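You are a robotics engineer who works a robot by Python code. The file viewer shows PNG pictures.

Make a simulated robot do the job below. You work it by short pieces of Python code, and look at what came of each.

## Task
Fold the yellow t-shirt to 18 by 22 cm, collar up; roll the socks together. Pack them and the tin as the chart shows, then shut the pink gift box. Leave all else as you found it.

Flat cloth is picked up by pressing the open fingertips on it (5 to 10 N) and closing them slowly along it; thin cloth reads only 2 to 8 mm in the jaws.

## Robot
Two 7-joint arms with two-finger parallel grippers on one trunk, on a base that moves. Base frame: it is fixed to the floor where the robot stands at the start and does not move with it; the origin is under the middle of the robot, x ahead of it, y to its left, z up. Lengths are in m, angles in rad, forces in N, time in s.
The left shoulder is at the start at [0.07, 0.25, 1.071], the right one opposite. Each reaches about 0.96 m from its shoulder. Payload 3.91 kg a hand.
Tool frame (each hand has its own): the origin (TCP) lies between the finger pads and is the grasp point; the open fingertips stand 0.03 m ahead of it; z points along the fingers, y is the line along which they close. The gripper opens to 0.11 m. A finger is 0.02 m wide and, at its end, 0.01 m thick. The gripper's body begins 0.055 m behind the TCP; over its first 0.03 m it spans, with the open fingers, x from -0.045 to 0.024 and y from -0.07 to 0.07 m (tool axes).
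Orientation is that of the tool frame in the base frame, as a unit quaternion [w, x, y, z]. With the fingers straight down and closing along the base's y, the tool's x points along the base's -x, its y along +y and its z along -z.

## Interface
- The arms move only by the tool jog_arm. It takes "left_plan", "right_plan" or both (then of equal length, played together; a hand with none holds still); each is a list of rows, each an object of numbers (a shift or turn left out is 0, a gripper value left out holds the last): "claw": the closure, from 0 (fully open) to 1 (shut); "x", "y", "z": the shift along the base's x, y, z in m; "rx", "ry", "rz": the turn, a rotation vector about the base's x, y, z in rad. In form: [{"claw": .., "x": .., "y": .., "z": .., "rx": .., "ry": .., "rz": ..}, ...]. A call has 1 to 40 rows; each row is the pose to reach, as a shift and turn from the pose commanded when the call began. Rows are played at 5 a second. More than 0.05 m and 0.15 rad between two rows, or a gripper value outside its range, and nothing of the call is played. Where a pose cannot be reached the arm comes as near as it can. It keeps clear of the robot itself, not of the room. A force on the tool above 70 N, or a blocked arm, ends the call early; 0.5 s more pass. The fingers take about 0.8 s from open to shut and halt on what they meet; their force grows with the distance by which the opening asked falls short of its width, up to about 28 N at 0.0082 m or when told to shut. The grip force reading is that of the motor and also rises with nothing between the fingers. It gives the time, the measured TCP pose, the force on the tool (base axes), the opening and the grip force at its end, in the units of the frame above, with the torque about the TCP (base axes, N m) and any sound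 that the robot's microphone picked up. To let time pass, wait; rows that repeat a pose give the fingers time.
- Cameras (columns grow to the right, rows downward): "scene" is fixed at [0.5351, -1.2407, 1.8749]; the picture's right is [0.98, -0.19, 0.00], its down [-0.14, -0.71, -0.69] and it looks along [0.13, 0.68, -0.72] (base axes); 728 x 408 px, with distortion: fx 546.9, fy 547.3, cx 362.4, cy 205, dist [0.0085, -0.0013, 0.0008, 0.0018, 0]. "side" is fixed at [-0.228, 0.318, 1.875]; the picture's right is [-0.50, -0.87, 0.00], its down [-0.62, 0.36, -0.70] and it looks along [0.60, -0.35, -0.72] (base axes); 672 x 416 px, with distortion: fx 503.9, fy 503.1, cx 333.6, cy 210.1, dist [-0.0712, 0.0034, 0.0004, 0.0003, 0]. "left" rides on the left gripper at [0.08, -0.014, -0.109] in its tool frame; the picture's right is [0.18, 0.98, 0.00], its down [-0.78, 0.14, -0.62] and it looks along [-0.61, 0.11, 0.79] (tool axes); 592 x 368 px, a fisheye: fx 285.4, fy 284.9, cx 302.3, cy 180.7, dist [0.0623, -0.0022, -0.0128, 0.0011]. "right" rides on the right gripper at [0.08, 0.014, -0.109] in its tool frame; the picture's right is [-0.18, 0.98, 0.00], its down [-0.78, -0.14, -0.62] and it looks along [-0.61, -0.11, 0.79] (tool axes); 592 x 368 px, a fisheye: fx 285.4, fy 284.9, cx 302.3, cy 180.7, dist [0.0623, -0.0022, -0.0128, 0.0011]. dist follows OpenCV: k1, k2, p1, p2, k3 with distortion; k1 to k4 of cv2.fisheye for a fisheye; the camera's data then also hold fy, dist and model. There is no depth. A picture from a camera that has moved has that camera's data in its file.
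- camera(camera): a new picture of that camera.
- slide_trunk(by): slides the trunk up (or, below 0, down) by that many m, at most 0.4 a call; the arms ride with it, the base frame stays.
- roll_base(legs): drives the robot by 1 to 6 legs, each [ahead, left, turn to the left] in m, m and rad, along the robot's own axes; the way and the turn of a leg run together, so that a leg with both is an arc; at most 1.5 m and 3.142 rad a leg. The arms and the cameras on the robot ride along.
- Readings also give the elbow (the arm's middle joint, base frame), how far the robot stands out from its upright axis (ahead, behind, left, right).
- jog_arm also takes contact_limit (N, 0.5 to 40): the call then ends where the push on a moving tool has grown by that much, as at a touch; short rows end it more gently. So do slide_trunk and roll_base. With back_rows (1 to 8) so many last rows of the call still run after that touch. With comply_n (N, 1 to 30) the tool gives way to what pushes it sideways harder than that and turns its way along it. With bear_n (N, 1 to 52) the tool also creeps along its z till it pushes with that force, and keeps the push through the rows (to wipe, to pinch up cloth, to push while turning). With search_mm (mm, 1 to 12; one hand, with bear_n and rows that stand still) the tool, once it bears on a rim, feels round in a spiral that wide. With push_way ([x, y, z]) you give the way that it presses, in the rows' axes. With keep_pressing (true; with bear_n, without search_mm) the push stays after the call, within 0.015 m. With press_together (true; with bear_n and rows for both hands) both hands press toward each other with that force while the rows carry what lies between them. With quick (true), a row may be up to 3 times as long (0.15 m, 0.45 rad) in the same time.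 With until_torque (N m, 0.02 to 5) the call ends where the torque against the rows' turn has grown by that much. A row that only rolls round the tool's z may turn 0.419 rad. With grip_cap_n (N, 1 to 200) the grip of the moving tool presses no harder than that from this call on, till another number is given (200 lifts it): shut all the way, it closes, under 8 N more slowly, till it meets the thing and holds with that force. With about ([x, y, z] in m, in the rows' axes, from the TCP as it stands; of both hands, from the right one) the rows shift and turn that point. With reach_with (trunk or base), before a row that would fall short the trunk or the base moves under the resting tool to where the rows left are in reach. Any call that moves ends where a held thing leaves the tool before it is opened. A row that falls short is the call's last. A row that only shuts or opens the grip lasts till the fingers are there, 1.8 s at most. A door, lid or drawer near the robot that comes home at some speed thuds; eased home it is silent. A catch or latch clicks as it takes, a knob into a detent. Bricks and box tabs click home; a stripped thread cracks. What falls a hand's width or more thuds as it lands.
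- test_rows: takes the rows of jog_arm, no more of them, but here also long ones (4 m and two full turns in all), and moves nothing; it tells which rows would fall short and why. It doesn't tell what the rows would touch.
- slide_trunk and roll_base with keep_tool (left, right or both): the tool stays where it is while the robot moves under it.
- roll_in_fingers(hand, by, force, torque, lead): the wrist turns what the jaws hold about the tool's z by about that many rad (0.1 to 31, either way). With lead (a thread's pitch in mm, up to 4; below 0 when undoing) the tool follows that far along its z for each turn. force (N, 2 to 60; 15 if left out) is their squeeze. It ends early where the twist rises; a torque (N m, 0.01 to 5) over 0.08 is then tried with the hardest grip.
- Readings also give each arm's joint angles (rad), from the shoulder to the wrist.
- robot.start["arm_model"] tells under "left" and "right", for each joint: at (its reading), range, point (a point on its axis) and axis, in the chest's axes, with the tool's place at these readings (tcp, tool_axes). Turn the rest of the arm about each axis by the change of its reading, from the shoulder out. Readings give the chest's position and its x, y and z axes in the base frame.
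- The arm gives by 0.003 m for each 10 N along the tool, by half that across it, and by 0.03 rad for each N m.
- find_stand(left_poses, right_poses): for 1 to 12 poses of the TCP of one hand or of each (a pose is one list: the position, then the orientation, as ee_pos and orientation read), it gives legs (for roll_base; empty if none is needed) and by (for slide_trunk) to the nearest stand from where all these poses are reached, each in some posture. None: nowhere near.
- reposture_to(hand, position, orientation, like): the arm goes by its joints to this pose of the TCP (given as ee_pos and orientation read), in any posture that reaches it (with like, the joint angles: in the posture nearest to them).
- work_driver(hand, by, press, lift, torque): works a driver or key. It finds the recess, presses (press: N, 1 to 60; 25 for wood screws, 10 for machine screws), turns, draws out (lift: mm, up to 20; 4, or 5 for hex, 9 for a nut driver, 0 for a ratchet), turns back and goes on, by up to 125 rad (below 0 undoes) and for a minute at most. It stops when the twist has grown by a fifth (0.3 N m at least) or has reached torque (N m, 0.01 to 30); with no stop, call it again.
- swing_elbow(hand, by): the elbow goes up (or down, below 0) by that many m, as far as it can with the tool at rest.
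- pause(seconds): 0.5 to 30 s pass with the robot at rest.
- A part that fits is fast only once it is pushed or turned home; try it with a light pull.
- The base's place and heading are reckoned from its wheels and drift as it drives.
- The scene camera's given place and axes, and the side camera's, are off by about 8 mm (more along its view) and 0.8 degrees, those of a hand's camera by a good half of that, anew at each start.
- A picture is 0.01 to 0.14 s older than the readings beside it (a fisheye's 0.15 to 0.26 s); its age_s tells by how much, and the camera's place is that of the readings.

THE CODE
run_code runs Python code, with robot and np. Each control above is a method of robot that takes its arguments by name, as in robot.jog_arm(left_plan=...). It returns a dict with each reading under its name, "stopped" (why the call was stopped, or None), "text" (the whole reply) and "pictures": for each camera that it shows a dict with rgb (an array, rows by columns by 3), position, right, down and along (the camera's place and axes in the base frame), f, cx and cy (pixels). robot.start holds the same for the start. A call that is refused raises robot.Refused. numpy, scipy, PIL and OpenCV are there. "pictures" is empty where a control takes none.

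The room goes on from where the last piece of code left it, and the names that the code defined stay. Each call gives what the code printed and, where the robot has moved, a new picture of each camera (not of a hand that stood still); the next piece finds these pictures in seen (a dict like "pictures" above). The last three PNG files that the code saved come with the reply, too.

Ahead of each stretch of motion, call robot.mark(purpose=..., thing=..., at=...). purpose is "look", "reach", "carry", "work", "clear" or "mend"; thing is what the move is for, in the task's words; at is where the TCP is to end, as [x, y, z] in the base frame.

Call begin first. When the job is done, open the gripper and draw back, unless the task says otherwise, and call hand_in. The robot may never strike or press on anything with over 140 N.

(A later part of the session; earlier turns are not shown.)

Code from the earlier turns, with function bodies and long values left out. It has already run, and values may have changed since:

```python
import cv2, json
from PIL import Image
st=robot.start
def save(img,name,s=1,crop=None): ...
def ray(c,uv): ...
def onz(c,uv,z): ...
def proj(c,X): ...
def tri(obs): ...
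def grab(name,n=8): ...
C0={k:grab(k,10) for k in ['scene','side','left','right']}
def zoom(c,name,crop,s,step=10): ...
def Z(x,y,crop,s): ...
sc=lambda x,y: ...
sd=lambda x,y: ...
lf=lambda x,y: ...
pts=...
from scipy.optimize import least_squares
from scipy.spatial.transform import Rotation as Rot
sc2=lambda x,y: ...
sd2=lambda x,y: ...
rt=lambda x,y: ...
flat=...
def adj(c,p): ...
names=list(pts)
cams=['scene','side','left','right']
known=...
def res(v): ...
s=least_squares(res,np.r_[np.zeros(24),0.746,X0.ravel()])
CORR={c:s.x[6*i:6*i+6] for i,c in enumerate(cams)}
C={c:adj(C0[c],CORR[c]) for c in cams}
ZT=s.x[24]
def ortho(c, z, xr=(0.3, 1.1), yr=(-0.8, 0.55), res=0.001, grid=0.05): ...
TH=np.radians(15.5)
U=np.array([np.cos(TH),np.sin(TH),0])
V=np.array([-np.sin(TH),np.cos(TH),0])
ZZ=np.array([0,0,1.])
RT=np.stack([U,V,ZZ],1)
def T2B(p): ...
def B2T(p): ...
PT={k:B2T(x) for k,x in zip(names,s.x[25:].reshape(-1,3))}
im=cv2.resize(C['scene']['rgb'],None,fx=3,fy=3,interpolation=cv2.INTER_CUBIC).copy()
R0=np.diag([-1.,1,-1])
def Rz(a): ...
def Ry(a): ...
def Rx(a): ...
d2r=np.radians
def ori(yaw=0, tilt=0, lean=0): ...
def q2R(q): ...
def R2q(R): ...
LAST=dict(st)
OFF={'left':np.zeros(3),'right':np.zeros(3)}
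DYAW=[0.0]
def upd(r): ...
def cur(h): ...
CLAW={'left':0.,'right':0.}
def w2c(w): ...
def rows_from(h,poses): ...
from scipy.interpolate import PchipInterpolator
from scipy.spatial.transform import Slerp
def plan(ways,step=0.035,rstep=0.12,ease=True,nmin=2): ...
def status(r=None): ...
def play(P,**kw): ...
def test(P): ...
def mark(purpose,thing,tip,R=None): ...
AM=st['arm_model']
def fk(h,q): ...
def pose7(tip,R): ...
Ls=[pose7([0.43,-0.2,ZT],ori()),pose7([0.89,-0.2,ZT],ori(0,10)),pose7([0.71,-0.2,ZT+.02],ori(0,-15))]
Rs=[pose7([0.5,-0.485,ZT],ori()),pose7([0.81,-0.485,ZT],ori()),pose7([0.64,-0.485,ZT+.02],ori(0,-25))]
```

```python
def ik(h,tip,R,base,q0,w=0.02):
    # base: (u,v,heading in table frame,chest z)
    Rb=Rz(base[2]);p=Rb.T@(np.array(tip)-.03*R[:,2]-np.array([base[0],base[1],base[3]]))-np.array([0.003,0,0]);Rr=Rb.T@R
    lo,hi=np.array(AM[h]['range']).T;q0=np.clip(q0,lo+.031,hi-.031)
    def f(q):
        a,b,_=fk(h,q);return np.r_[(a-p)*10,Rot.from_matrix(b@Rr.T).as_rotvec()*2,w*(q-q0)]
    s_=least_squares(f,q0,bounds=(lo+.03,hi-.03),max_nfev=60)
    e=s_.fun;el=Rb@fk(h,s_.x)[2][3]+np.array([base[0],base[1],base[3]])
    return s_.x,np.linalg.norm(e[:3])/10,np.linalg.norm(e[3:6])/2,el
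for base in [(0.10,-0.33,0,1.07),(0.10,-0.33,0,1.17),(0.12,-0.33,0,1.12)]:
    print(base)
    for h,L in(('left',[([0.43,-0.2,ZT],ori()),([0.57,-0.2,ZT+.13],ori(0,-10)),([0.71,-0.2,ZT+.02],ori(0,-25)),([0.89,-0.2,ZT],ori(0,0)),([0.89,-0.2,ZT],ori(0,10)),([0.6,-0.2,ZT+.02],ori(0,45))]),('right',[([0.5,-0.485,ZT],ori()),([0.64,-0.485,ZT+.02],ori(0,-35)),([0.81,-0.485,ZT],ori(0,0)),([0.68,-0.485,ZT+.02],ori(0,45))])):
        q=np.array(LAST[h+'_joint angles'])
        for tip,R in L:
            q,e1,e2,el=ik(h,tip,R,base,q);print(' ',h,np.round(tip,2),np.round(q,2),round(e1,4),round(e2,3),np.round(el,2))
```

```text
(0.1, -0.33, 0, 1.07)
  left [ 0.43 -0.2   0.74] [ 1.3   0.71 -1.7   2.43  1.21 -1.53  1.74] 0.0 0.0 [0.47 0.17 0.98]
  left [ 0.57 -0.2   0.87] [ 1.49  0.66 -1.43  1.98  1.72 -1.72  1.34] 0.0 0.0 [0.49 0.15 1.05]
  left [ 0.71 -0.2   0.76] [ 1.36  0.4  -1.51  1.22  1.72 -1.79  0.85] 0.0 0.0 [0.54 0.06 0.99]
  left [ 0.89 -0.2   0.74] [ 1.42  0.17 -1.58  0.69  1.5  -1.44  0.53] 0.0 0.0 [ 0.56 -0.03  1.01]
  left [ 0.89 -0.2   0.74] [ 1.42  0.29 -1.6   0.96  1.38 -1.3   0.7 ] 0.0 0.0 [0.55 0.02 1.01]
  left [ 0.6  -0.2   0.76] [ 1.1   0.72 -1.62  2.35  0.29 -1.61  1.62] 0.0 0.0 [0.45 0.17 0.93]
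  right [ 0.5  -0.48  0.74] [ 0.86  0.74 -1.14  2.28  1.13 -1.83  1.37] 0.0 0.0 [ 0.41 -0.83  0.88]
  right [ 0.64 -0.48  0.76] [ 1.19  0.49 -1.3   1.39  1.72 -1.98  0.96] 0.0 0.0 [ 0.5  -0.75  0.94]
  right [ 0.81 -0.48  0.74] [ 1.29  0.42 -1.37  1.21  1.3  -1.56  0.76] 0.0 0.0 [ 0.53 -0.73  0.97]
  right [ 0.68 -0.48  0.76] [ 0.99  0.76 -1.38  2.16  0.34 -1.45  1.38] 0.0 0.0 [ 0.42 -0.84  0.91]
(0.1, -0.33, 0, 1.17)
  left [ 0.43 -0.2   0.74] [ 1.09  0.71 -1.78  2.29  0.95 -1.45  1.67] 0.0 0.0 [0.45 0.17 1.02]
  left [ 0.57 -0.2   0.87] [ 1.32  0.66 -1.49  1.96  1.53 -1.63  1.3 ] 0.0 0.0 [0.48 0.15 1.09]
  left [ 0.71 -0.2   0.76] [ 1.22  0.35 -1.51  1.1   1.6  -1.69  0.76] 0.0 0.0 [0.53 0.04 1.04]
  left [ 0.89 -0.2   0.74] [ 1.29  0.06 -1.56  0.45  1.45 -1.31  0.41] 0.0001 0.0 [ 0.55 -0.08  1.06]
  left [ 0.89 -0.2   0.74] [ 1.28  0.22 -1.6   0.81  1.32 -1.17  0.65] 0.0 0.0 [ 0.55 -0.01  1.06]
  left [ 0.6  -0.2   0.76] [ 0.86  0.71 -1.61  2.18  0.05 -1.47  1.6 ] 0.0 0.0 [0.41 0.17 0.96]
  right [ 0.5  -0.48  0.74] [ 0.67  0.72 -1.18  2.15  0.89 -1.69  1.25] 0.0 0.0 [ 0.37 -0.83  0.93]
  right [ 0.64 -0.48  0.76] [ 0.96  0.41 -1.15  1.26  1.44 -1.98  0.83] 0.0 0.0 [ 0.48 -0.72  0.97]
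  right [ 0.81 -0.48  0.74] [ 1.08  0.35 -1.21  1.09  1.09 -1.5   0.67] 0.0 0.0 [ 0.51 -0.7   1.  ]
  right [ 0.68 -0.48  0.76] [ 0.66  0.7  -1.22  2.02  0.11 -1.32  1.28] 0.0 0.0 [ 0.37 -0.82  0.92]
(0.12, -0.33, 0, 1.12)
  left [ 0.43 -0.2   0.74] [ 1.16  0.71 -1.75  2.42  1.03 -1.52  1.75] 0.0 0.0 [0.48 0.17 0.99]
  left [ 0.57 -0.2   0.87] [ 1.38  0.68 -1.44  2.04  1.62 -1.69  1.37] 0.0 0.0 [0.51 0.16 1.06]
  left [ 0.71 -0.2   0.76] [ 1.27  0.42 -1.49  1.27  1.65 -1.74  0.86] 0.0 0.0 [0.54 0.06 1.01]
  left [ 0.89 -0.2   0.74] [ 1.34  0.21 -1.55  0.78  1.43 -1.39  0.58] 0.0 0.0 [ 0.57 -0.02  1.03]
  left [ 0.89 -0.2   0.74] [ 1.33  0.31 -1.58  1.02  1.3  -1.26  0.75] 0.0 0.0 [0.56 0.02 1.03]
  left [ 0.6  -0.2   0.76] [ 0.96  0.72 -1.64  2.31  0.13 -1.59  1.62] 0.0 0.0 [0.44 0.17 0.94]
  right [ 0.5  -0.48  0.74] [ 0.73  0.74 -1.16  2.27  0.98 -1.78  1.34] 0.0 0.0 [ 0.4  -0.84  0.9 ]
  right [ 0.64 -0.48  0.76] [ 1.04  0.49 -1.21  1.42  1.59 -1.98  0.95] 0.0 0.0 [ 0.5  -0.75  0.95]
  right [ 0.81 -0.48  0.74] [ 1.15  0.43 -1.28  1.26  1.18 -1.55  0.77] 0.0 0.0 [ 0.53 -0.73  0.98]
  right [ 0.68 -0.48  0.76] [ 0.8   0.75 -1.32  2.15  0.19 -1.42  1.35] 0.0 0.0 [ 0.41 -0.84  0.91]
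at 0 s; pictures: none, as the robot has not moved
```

```python
def leg_to(u,v,head=0.0):
    x,y,a=LAST['robot x, y, heading'];tg=T2B([u,v,0]);th=TH+head-a
    d=Rz(-(a+th/2))@np.array([tg[0]-x,tg[1]-y,0]);k=1 if abs(th)<1e-6 else (th/2)/np.sin(th/2)
    return [float(d[0]*k),float(d[1]*k),float(th)]
mark('reach','yellow t-shirt',[0.72,-0.07,1.04])
r=upd(robot.slide_trunk(by=0.10));print(r['stopped'])
lg=leg_to(0.10,-0.33);print(lg)
r=upd(robot.roll_base(legs=[lg]));print(r['text']);status(r)
```

```text
None
[0.14615322238211906, -0.31368919036792897, 0.27452603405912107]
time_s: 4.5
left_ee_pos: [0.7217, 0.1196, 1.0708]
left_orientation: [-0.001, -0.131, 0.991, 0.001]
left_contact_force: [0.1, 0.1, 0.3]
left_torque: [-0.01, 0.02, 0.0]
left_width: 0.11
left_gripper_force: 0.1
left_joint angles: [1.728, 0.785, -1.557, 1.637, 1.688, -1.686, 0.85]
left_elbow: [0.4011, 0.307, 1.2168]
right_ee_pos: [0.7078, -0.7145, 1.0214]
right_orientation: [-0.003, -0.136, 0.991, 0.001]
right_contact_force: [0.1, 0.0, 0.0]
right_torque: [-0.01, 0.02, 0.0]
right_width: 0.11
right_gripper_force: 0.1
right_joint angles: [0.792, 1.796, -0.792, 2.054, 1.716, -1.511, 0.316]
right_elbow: [0.386, -0.9029, 1.2338]
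trunk travel left (down, up): [-0.606, 0.334]
robot x, y, heading: [0.1898, -0.2908, 0.276]
stands out: [0.68, 0.29, 0.59, 0.72]
chest position: [0.1936, -0.2903, 1.1703]
chest axes: [[0.9638, 0.2667, -0.0033], [-0.2667, 0.9638, 0.0015], [0.0035, -0.0006, 1.0]]
left tip [ 0.7274 -0.0775  1.0408] z [-0.  0. -1.] y [0.01 1.   0.  ] w 0.11 F [0.1, 0.1, 0.3] g 0.1 q [ 1.73  0.78 -1.56  1.64  1.69 -1.69  0.85]
right tip [ 0.4909 -0.8776  0.9914] z [-0.01  0.   -1.  ] y [-0.  1.  0.] w 0.11 F [0.1, 0.0, 0.0] g 0.1 q [ 0.79  1.8  -0.79  2.05  1.72 -1.51  0.32]
at 5 s; pictures: scene, right, left, side
```

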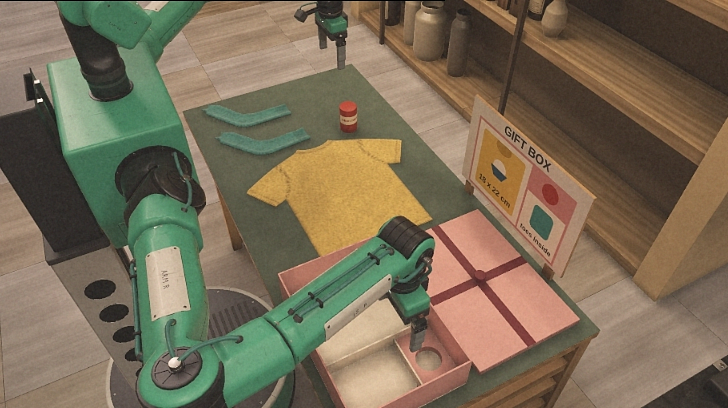

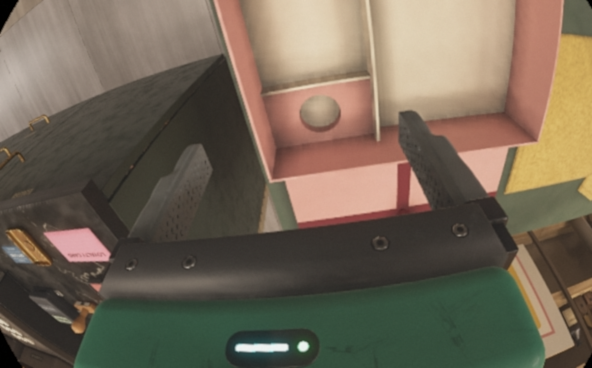

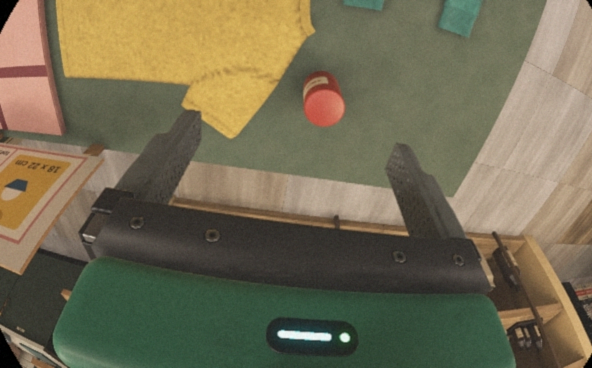

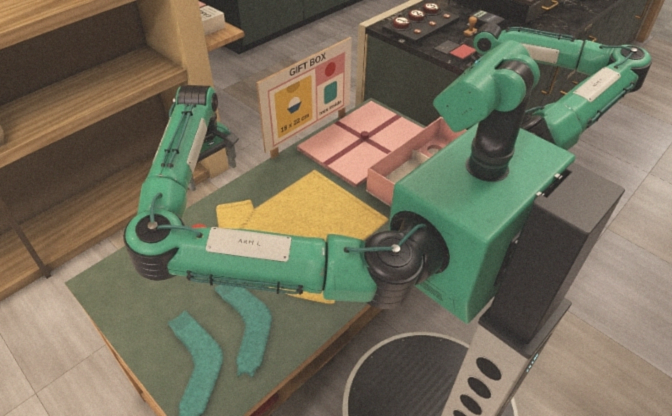

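```python
def toT(c):
    c=dict(c)
    for k in('position','right','down','along'): c[k]=B2T(c[k])
    return c
HC={}
for h in('left','right'):
    Rt=q2R(st[h+'_orientation']);HC[h]=np.r_[Rt.T@CORR[h][:3],Rt.T@CORR[h][3:]]
def fixcam(name,c):
    if name in('scene','side'): return toT(adj(c,CORR[name]))
    Rt=c['Rt'];c=toT(adj(c,np.r_[Rt@HC[name][:3],Rt@HC[name][3:]]));c['position']=c['position']-c['off']
    for k in('right','down','along'): c[k]=Rz(-c['dyaw'])@c[k]
    return c
RAW={}
def look(name,n=6):
    c=grab(name,n)
    if name in('left','right'): c['Rt']=q2R(LAST[name+'_orientation']);c['off']=OFF[name].copy();c['dyaw']=DYAW[0];c['tcp']=np.array(LAST[name+'_ee_pos'])
    RAW[name]=c
    return fixcam(name,c)
def odraw(im,P,xr,yr,res,col=(0,0,255)):
    for p in P:
        cv2.drawMarker(im,(int(round((yr[1]-p[1])/res)),int(round((xr[1]-p[0])/res))),col,cv2.MARKER_CROSS,12,1)
    return im
def osave(c,name,z,xr,yr,res=0.0006,P=(),grid=0.05):
    im=odraw(ortho(c,z,xr,yr,res,grid).copy(),P,xr,yr,res);Image.fromarray(im).save(name);return im
cl=look('left');cr=look('right');V1={'left':RAW['left'],'right':RAW['right']}
osave(cl,'a.png',ZT,(0.6,1.02),(-0.6,0.35),P=PT.values())
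zoom(cr,'b.png',(180,0,592,240),4)
zoom(cl,'c.png',(0,0,520,220),3)
for k in('box_FL','box_FR','hole','div_far','hem_far'): print(k,proj(cr,PT[k]))
```

```text
box_FL [[535.6325 140.6337]]
box_FR [[264.6172 183.6219]]
hole [[315.362  114.1218]]
div_far [[373.3576 140.3513]]
hem_far [[502.8055 194.5578]]
at 5 s; pictures: a.png, b.png, c.png
```

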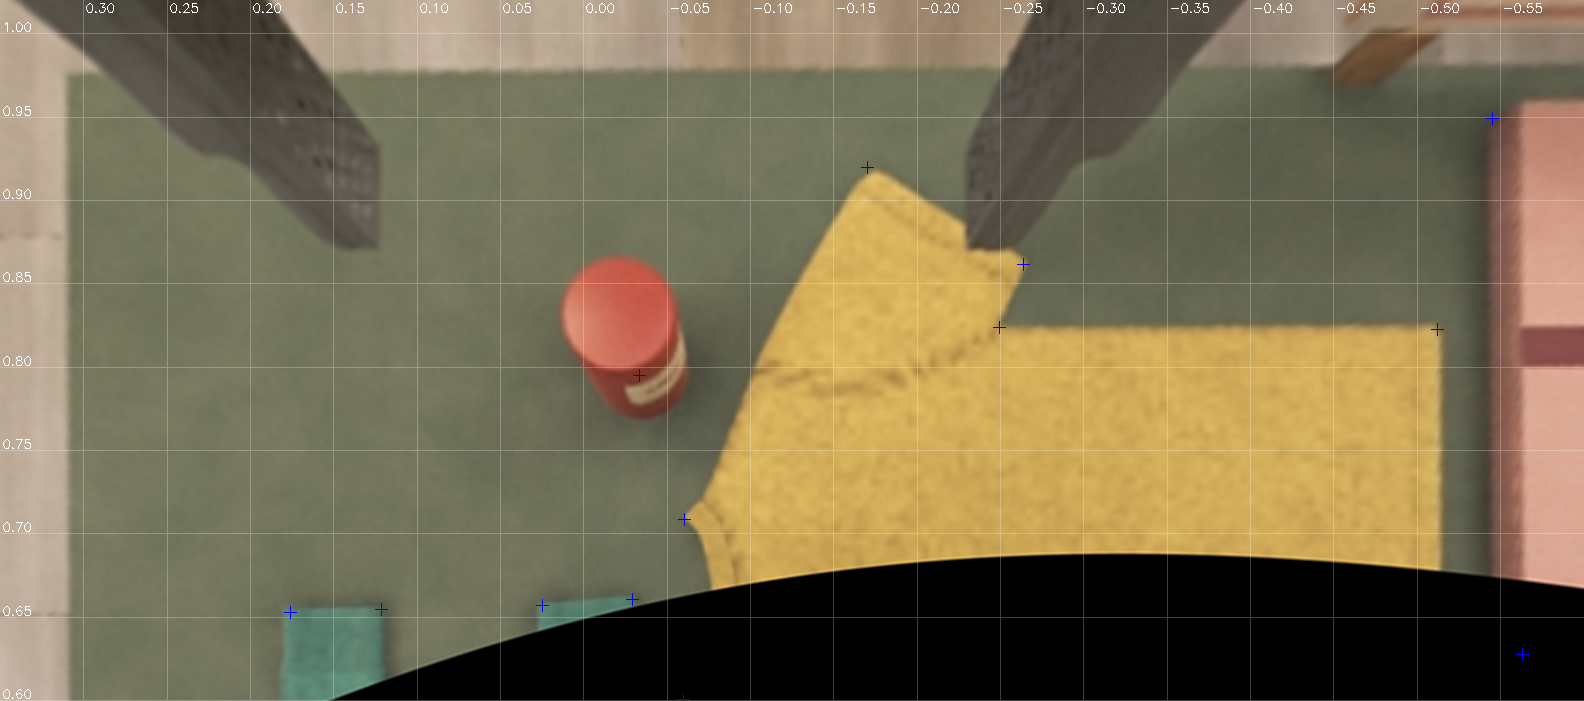

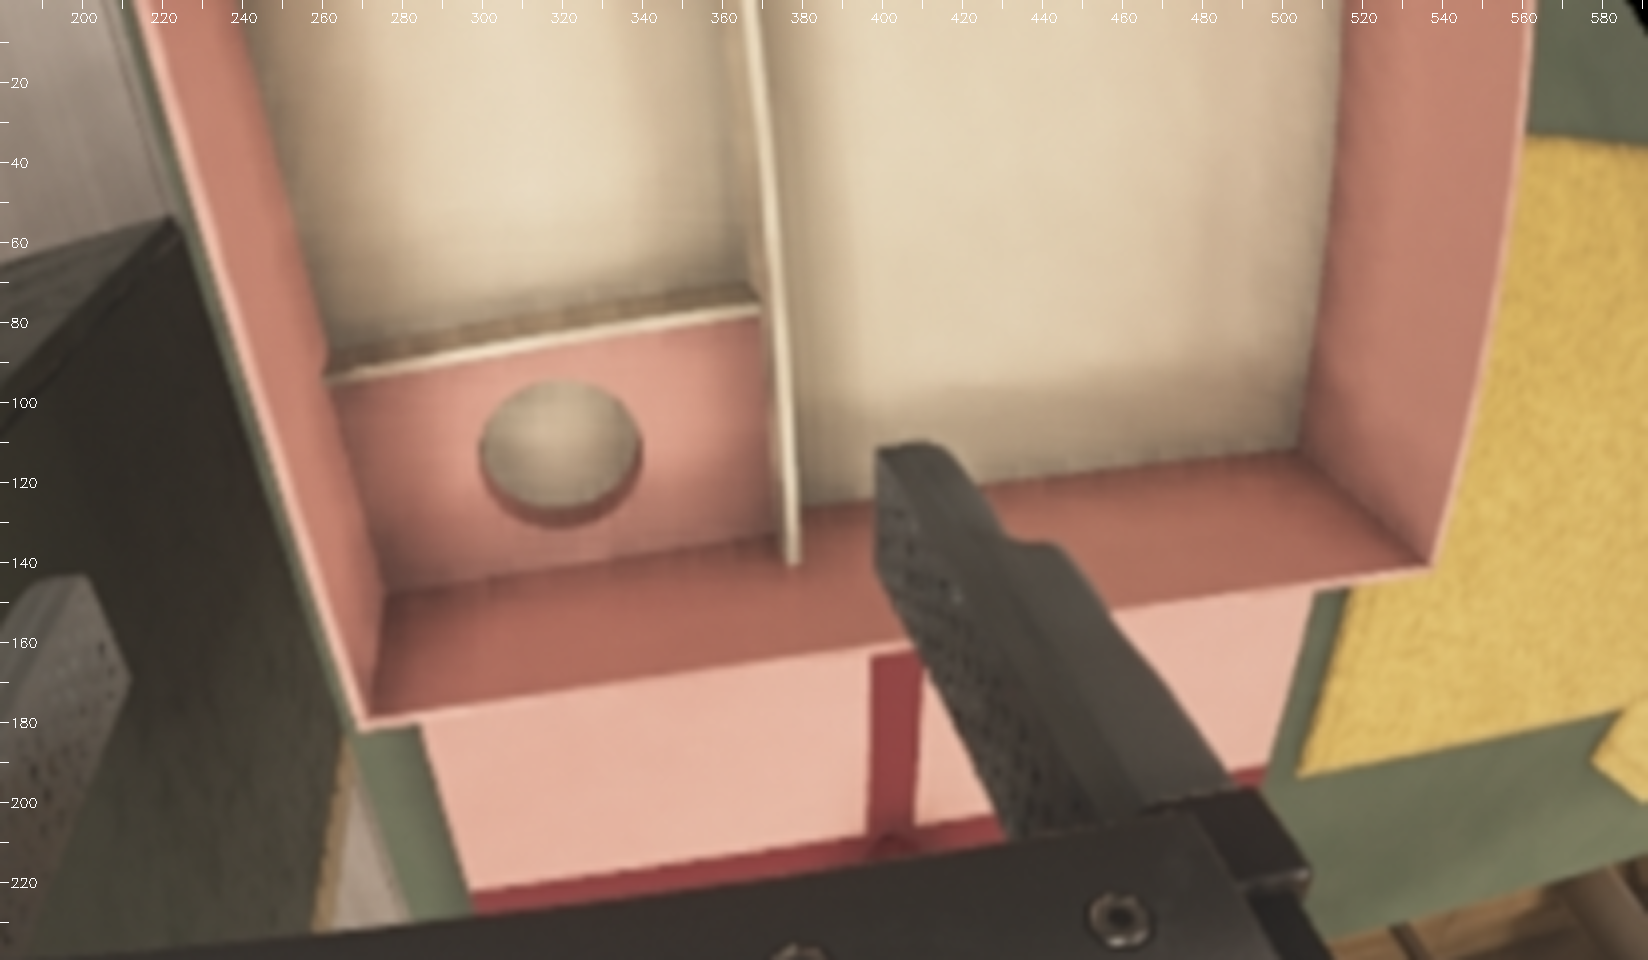

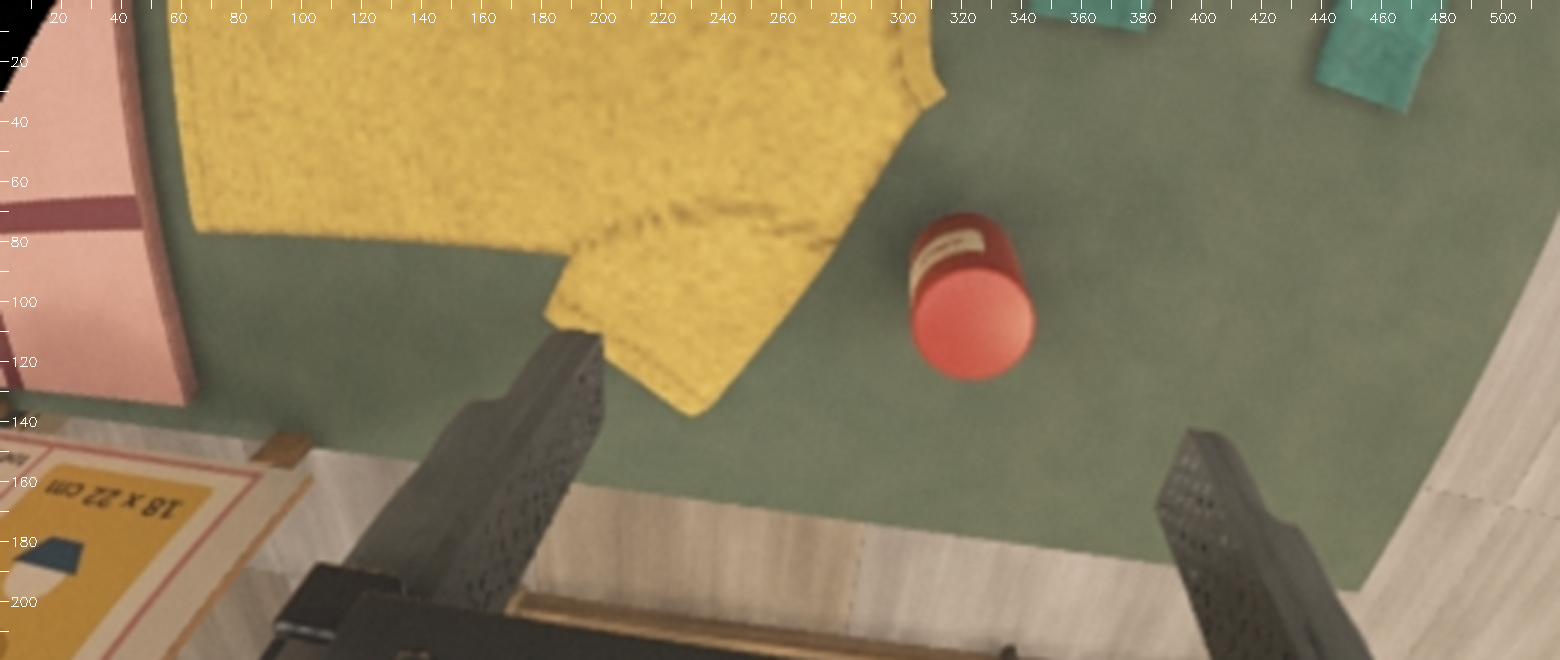

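```python
r4=lambda x,y:Z(x,y,(180,0),4); l3=lambda x,y:Z(x,y,(0,0),3)
VIEWS=[]  # (camname, raw cam, stand index, {pt:uv})
for cn in cams:
    c=dict(C0[cn])
    if cn in('left','right'): c['Rt']=q2R(st[cn+'_orientation']);c['tcp']=np.array(st[cn+'_ee_pos'])
    VIEWS.append((cn,c,0,{k:v[cn] for k,v in pts.items() if cn in v}))
VIEWS[1][3]['hem_near']=sd(1294,346);VIEWS[0][3]['tab_FL']=sc(908,68);VIEWS[0][3]['div_T']=sc2(583,650);VIEWS[1][3]['div_T']=sd2(930,470)
del VIEWS[1][3]['div_T']
VIEWS.append(('left',V1['left'],1,{'hem_far':l3(196,232),'sleeve_far_top':l3(695,418),'sleeve_far_bot':l3(542,317),'pit_far':l3(571,255),'collar_far':l3(947,93),'tin_top':l3(973,324),'lid_FL':l3(186,405),'tab_FL':l3(1361,592),'sockB_c1':l3(1314,81),'sockB_c2':l3(1408,113)}))
VIEWS.append(('right',V1['right'],1,{'box_FL':r4(1436,570),'box_FR':r4(361,727),'hole':r4(560,453),'div_far':r4(792,564),'hem_far':r4(1297,777),'pit_far':r4(1622,708),'sleeve_far_bot':r4(1591,760),'div_T':r4(760,309)}))
FING={'left':[((0.01,-0.055,0.03),lf(499,279)),((-0.01,-0.055,0.03),lf(501,358)),((0.01,0.055,0.03),lf(992,357)),((-0.01,0.055,0.03),lf(963,422))],
'right':[((0.01,0.055,0.03),rt(996,282)),((-0.01,0.055,0.03),rt(996,357)),((0.01,-0.055,0.03),rt(503,360)),((-0.01,-0.055,0.03),rt(531,424))]}
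flat=flat+['hem_near']
def bundle(verbose=True):
    nm=sorted({k for v in VIEWS for k in v[3]});ns=max(v[2] for v in VIEWS)
    def cam(v,i,x,withoff=True):
        cn,c,si,_=v;j=cams.index(cn);p=x[6*j:6*j+6]
        if cn in('scene','side'): return toT(adj(c,p))
        c=toT(adj(c,np.r_[c['Rt']@p[:3],c['Rt']@p[3:]]))
        if not withoff: return c
        o=x[28+3*ns+3*i:28+3*ns+3*i+3];c['position']=c['position']-o
        if si>0:
            b=x[28+3*(si-1):28+3*si];piv=np.array(STANDS[si]+(0,));Rr=Rz(-b[2])
            c['position']=Rr@(c['position']-piv)+piv-np.r_[b[:2],0]
            for k in('right','down','along'): c[k]=Rr@c[k]
        return c
    n0=28+3*ns+3*len(VIEWS)
    X0=[]
    for k in nm:
        if k in PT: X0.append(PT[k])
        else:
            v=[(i,v) for i,v in enumerate(VIEWS) if k in v[3]][0];X0.append(onz(cam(v[1],v[0],np.zeros(n0)),v[1][3][k],0.76))
    def f(x):
        X=dict(zip(nm,x[n0:].reshape(-1,3)));r=[]
        for i in range(4):
            s_=1 if i<2 else .6;r+=list(x[6*i:6*i+3]/(0.009*s_))+list(x[6*i+3:6*i+6]/(0.006*s_))
        r+=list(x[25:28]/0.002)
        for si in range(ns): r+=list(x[28+3*si:31+3*si]/[0.008,0.008,0.01])
        r+=list(x[28+3*ns:n0]/0.002)
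        for i,v in enumerate(VIEWS):
            c=cam(v,i,x);ks=list(v[3])
            if ks: r+=list(((proj(c,[X[k] for k in ks])-np.array([v[3][k] for k in ks]))/(0.5 if v[0] in('scene','side') else 0.8)).ravel())
        for k in flat: r.append((X[k][2]-x[24])/0.001)
        for zz,sg in ZOBS: r.append((x[24]-zz)/sg)
        for cn,Xk,uv in known: r+=list((proj(cam(VIEWS[cams.index(cn)],0,x),B2T(Xk))[0]-uv)/1.8)
        for h in FING:
            v=VIEWS[cams.index(h)];c=cam(v,0,x,False)
            for p,uv in FING[h]:
                p=np.array(p)+np.sign(p)*x[25:28];r+=list((proj(c,B2T(v[1]['tcp']+v[1]['Rt']@p))[0]-uv)/1.0)
        return np.array(r)
    x0=np.r_[np.zeros(n0),np.ravel(X0)];x0[24]=0.742
    s_=least_squares(f,x0,loss='soft_l1');x=s_.x
    for k,p in zip(nm,x[n0:].reshape(-1,3)): PT[k]=p
    for j,cn in enumerate(cams):
        if j<2: CORR[cn]=x[6*j:6*j+6]
        else: HC[cn]=x[6*j:6*j+6]
    print('cost',s_.cost,'zt',x[24],'fing',x[25:28],'stands',x[28:28+3*ns]);print(x[:24].reshape(4,6));print(x[28+3*ns:n0].reshape(-1,3))
    if verbose:
        for k in nm: print(k,PT[k],[np.round(proj(cam(v,i,x),PT[k])[0]-v[3][k],1).tolist() for i,v in enumerate(VIEWS) if k in v[3]])
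    return x
STANDS={1:(0.105,-0.331)};ZOBS=[]
xb=bundle()
```

```text
cost 30.87359802324756 zt 0.7414621669949498 fing [-0.0003  0.0012 -0.001 ] stands [ 0.0013  0.0029 -0.0025]
[[ 0.0027  0.0037 -0.0082  0.0022  0.003  -0.0056]
 [-0.0032  0.0053  0.0053  0.0013  0.002   0.0022]
 [-0.002  -0.0092 -0.0041  0.0009  0.003  -0.0005]
 [ 0.001  -0.0059  0.0069 -0.0006  0.0026  0.0001]]
[[ 0.     -0.     -0.    ]
 [-0.     -0.     -0.    ]
 [ 0.0002  0.0004 -0.0013]
 [-0.0008 -0.0004  0.0007]
 [-0.0004 -0.0014 -0.0004]
 [ 0.0005  0.0018 -0.0002]]
box_FL [ 0.6271 -0.5612  0.8378] [[0.0, -0.4], [-0.0, -0.2], [-0.5, -0.7]]
box_FR [ 0.6302 -0.9489  0.8379] [[0.1, -0.1], [0.3, 0.7], [-0.1, 0.2]]
box_NL [ 0.356  -0.5624  0.8386] [[0.1, 0.1], [0.1, -0.7], [0.3, -0.4]]
collar_far [ 0.708  -0.0592  0.7414] [[0.1, -0.1], [-0.0, -0.2], [0.1, -0.4], [-0.1, 0.1]]
collar_near [ 0.6001 -0.059   0.7412] [[0.2, -0.3], [0.1, -0.1], [-0.0, -0.3]]
div_T [ 0.5378 -0.7979  0.7624] [[0.1, -0.1], [-0.0, -0.2]]
div_far [ 0.6258 -0.7961  0.7832] [[-0.2, 0.1], [-0.8, -0.8], [-0.2, -0.4]]
hem_far [ 0.8221 -0.5097  0.7416] [[0.0, 0.1], [0.0, 0.1], [1.4, -0.0], [-0.5, -0.3], [0.2, 0.2]]
hem_near [ 0.4919 -0.512   0.7415] [[-0.0, -0.0]]
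hole [ 0.5821 -0.8717  0.7586] [[-0.0, 0.1], [0.1, 0.1], [0.1, 0.2]]
knob [ 0.8073 -0.7452  0.7783] [[-0.0, 0.0], [-0.1, -0.1]]
lid_FL [ 0.9474 -0.5438  0.7535] [[-0.2, 0.5], [-0.1, 0.1], [-0.7, 2.1], [0.5, 0.3]]
lid_FR [ 0.9519 -0.9455  0.7544] [[0.1, -0.1], [0.1, 0.1]]
pit_far [ 0.8227 -0.2477  0.7405] [[-0.3, -0.1], [-0.1, -0.0], [-0.7, 0.2], [0.8, 0.3]]
pit_near [ 0.4878 -0.2493  0.741 ] [[0.0, -0.0], [0.3, 0.1], [0.6, 0.5]]
sleeve_far_bot [ 0.8604 -0.2628  0.7422] [[0.3, -0.2], [0.2, 0.5], [-0.8, -0.0], [0.7, -0.5], [-0.3, 0.6]]
sleeve_far_top [ 0.9178 -0.1699  0.7413] [[-0.2, 0.1], [0.4, -0.1], [0.4, 0.7]]
sleeve_near_bot [ 0.4526 -0.2645  0.7421] [[0.0, -0.0], [-0.1, 0.6], [-0.6, 0.2]]
sleeve_near_top [ 0.3942 -0.1732  0.7418] [[-0.1, 0.6], [-0.3, -0.0]]
sockA_c1 [ 0.66   -0.0282  0.7458] [[0.1, -0.1], [0.1, 0.0], [0.1, -0.0]]
sockA_c2 [0.6563 0.0263 0.7477] [[-0.1, -0.1], [-0.2, 1.1], [-0.6, 0.4]]
sockB_c1 [0.6542 0.1218 0.7441] [[0.1, 0.3], [0.4, -0.2], [0.5, 0.1], [0.3, -0.0]]
sockB_c2 [0.6525 0.1768 0.749 ] [[0.1, -0.3], [-0.3, 0.0], [-0.2, -0.3], [-0.3, -0.2]]
tab_FL [0.98   0.3212 0.7337] [[0.0, -0.0], [0.0, -0.0]]
tab_FR [ 0.9851 -0.9829  0.7369] [[-0.1, 0.1], [-0.1, -0.1]]
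tin_top [ 0.7941 -0.0332  0.8255] [[-0.1, 0.2], [-0.1, 0.1], [0.1, 0.1]]
at 5 s; pictures: none, as the robot has not moved
```

```python
ZT=0.7415
OFF['left']=np.array([0.002,0.002,0]);OFF['right']=np.array([0.002,0.003,0])
Ra=ori(0,20);c0=w2c(0.042)
# tip centre so that the low edge of the tilted tip touches at the wanted place
gl=np.array([0.431,-0.188,ZT]);gr=np.array([0.508,-0.481,ZT])
P=plan({'left':[([0.50,-0.16,0.92],None,None),(gl+[-0.012,0,0.06],Ra,c0)],
        'right':[([0.49,-0.56,0.93],ori(0,12),c0*.8),(gr+[-0.012,0.008,0.06],Ra,c0)]},step=0.04)
test(P)
mark('reach','yellow t-shirt',gl+[0,0,0.06],Ra)
r=play(P);status(r);print(B2T(LAST['left_elbow']),B2T(LAST['right_elbow']),LAST['chest position'])
cl=look('left');cr=look('right')
osave(cl,'a.png',ZT,(0.33,0.6),(-0.35,-0.02),0.0004,P=list(PT.values())+[gl])
osave(cr,'b.png',ZT,(0.38,0.65),(-0.65,-0.32),0.0004,P=list(PT.values())+[gr])
```

```text
left hand would fall short: row 12, 13, 14 (row 12: joint 4 at its end (1 is at the shoulder); short by 0.039 m and 0.087 rad; the last pose is in reach with the trunk moved by 0.05 m; with reach_with the robot looks for a place from which the rows are in reach)
right hand would fall short: row 9, 10, 11 (row 9: joint 4 at its end (1 is at the shoulder); short by 0.03 m and 0.035 rad; another posture of the arm reaches the last pose; with reach_with the robot looks for a place from which the rows are in reach)
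left tip [ 0.5005 -0.1582  0.9221] z [-0. -0. -1.] y [ 0.01  1.   -0.  ] w 0.11 F [-0.1, 0.1, 0.2] g 0.1 q [ 1.57  0.86 -1.66  2.35  1.5  -1.5   1.49]
right tip [ 0.4917 -0.5884  0.9441] z [ 0.18 -0.   -0.98] y [ 0.  1. -0.] w 0.0559 F [-0.1, -0.1, 0.0] g 0.0 q [ 0.9   1.06 -0.87  2.52  1.28 -1.83  1.27]
[0.4505 0.2101 1.1693] [ 0.3449 -0.9226  1.0528] [0.1928, -0.2889, 1.1709]
at 7 s; pictures: scene, right, left, side, a.png, b.png
```

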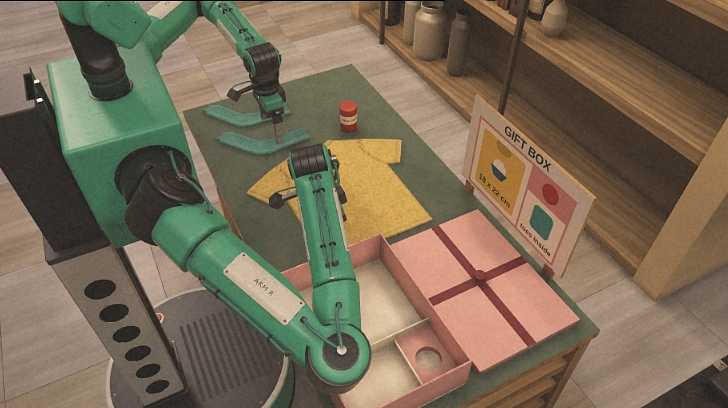

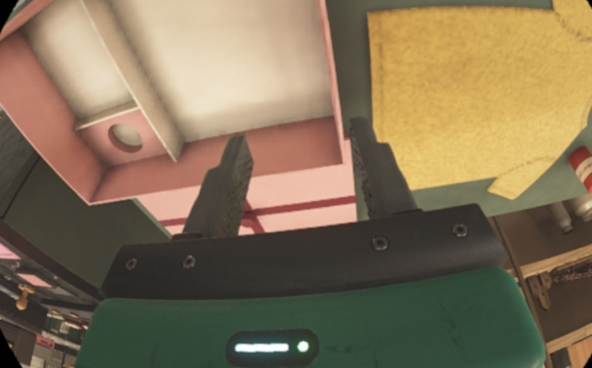

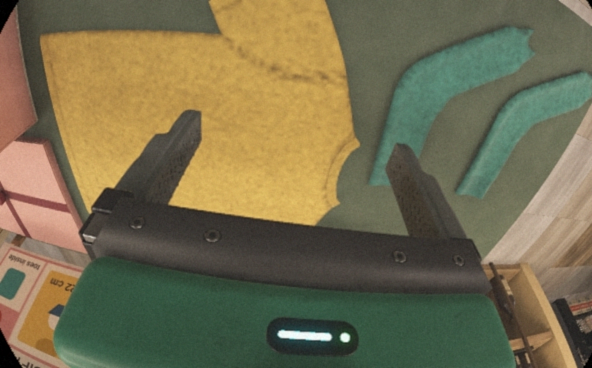

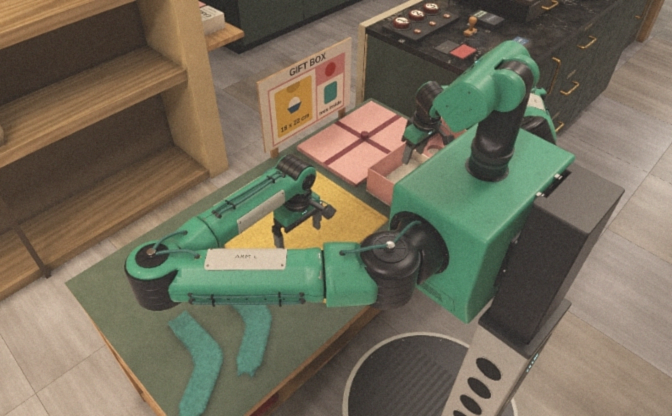

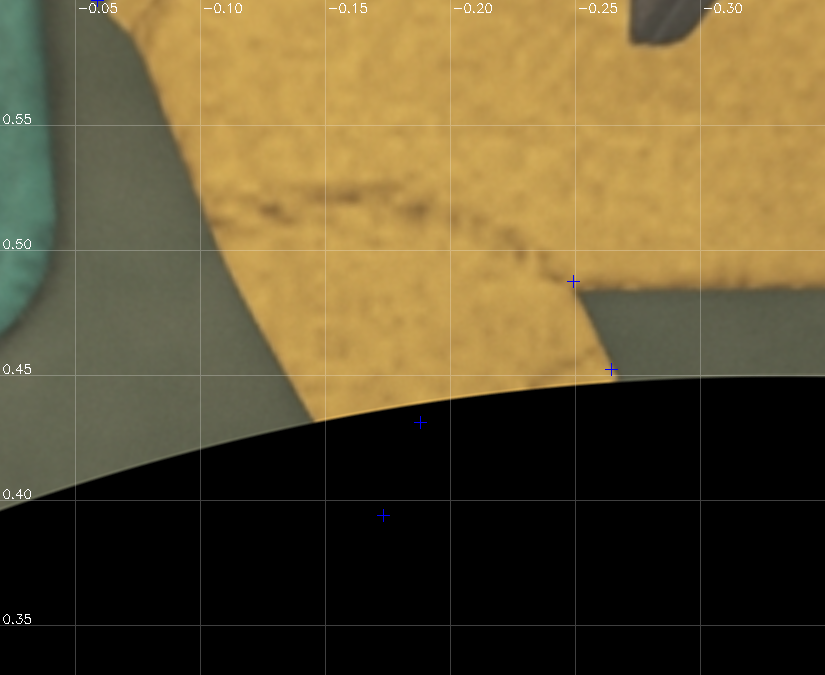

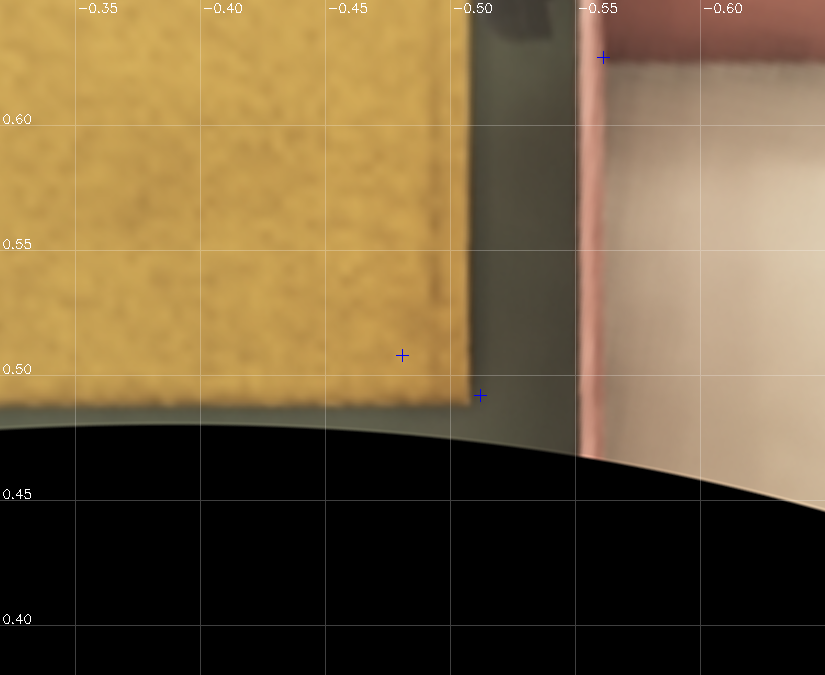

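```python
print(r['text'])
CLAW['left']=0.0;CLAW['right']=w2c(LAST['right_width'])
def ok(P):
    t=test(P)['text'];return 'short' not in t
for tl,tr in((0,0),(8,10),(12,15)):
    P=plan({'left':[([0.46,-0.178,0.84],None,None),(gl+[0,0,0.03],ori(0,tl),c0)],
        'right':[([0.53,-0.49,0.89],ori(0,5),c0),(gr+[0,0.004,0.03],ori(0,tr),c0)]},step=0.04)
    print(tl,tr,ok(P))
```

```text
time_s: 7.4
left_ee_pos: [0.526, -0.0162, 0.9521]
left_orientation: [-0.001, -0.131, 0.991, -0.001]
left_contact_force: [-0.1, 0.1, 0.2]
left_torque: [-0.02, -0.01, 0.0]
left_width: 0.11
left_gripper_force: 0.1
left_joint angles: [1.569, 0.862, -1.663, 2.353, 1.503, -1.504, 1.487]
left_elbow: [0.378, 0.3229, 1.1693]
right_ee_pos: [0.627, -0.4335, 0.9736]
right_orientation: [0.089, -0.134, 0.987, 0.011]
right_contact_force: [-0.1, -0.1, 0.0]
right_torque: [0.01, -0.02, 0.0]
right_width: 0.0559
right_gripper_force: 0.0
right_joint angles: [0.902, 1.065, -0.866, 2.517, 1.283, -1.829, 1.274]
right_elbow: [0.5789, -0.7969, 1.0528]
right hand out of reach, approached as far as the arm can: row 9 (row 9: joint 4 at its end (1 is at the shoulder); short by 0.03 m and 0.035 rad)
left joints allow a turn about the tool's z of: [4.363, -1.396]
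right joints allow a turn about the tool's z of: [1.745, -4.189]
trunk travel left (down, up): [-0.606, 0.334]
robot x, y, heading: [0.1898, -0.2907, 0.276]
stands out: [0.44, 0.29, 0.61, 0.67]
chest position: [0.1928, -0.2889, 1.1709]
chest axes: [[0.9638, 0.2668, -0.003], [-0.2668, 0.9638, 0.0003], [0.003, 0.0005, 1.0]]
every row is in reach
0 0 True
every row is in reach
8 10 True
every row is in reach
12 15 True
at 7 s; pictures: scene, side
```

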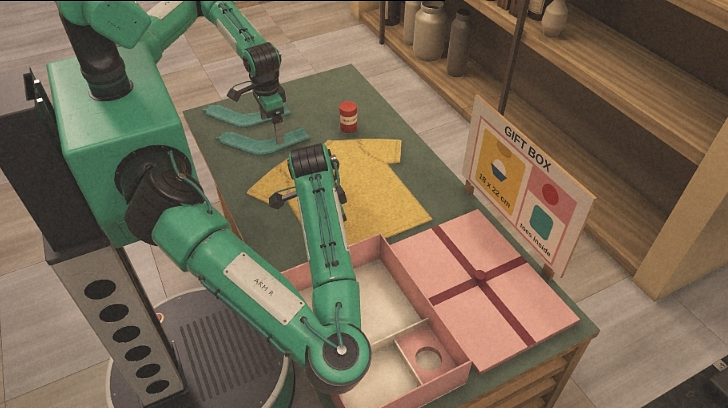

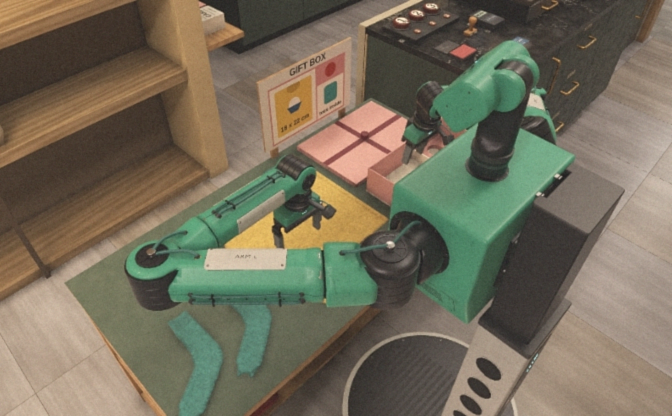

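```python
SOCKV=cl
def go(P,**kw):
    args={h+'_plan':rows_from(h,P[h] if len(P[h])<=40 else [P[h][i] for i in np.round(np.linspace(0,len(P[h])-1,40)).astype(int)]) for h in P}
    t=robot.test_rows(**args)['text']
    if 'every row is in reach' not in t: print('NOT RUN:',t);return None
    r=play(P,**kw)
    for l in r['text'].split('\n'):
        if not l.startswith(('time_s','left_','right_','trunk travel','robot x','stands out','chest')): print('  >',l)
    return r
def elb(): print('elbows',B2T(LAST['left_elbow']),B2T(LAST['right_elbow']),'chest z',LAST['chest position'][2])
gl=np.array([0.427,-0.188,ZT]);gr=np.array([0.504,-0.478,ZT]);Rl=ori(0,10);Rr=ori(0,12)
P=plan({'left':[([0.46,-0.178,0.84],None,c0*.7),(gl+[-0.003,0,0.018],Rl,c0)],
        'right':[([0.525,-0.482,0.89],ori(0,5),c0),(gr+[-0.003,0.0,0.018],Rr,c0)]},step=0.035)
mark('reach','yellow t-shirt',gl+[0,0,0.018],Rl)
r=go(P);status(r);elb()
cl=look('left');cr=look('right')
save(cl['rgb'],'a.png',2);save(cr['rgb'],'b.png',2)
osave(SOCKV,'c.png',ZT+0.006,(0.33,0.7),(-0.12,0.33),0.0004)
```

```text
> left joints allow a turn about the tool's z of: [5.411, -2.094]
  > right joints allow a turn about the tool's z of: [2.793, -5.061]
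left tip [ 0.4237 -0.1879  0.7599] z [ 0.17 -0.   -0.98] y [ 0.  1. -0.] w 0.0408 F [0.0, 0.2, 0.2] g 0.1 q [ 1.2   0.72 -1.96  2.44  0.72 -1.45  1.86]
right tip [ 0.4996 -0.4775  0.7602] z [ 0.21  0.   -0.98] y [-0.  1. -0.] w 0.0429 F [0.1, -0.1, 0.1] g 0.0 q [ 0.87  0.76 -1.48  2.29  0.73 -1.58  1.49]
elbows [0.4661 0.1687 1.051 ] [ 0.4079 -0.8415  0.9779] chest z 1.1707
at 10 s; pictures: scene, right, left, side, a.png, b.png, c.png
```

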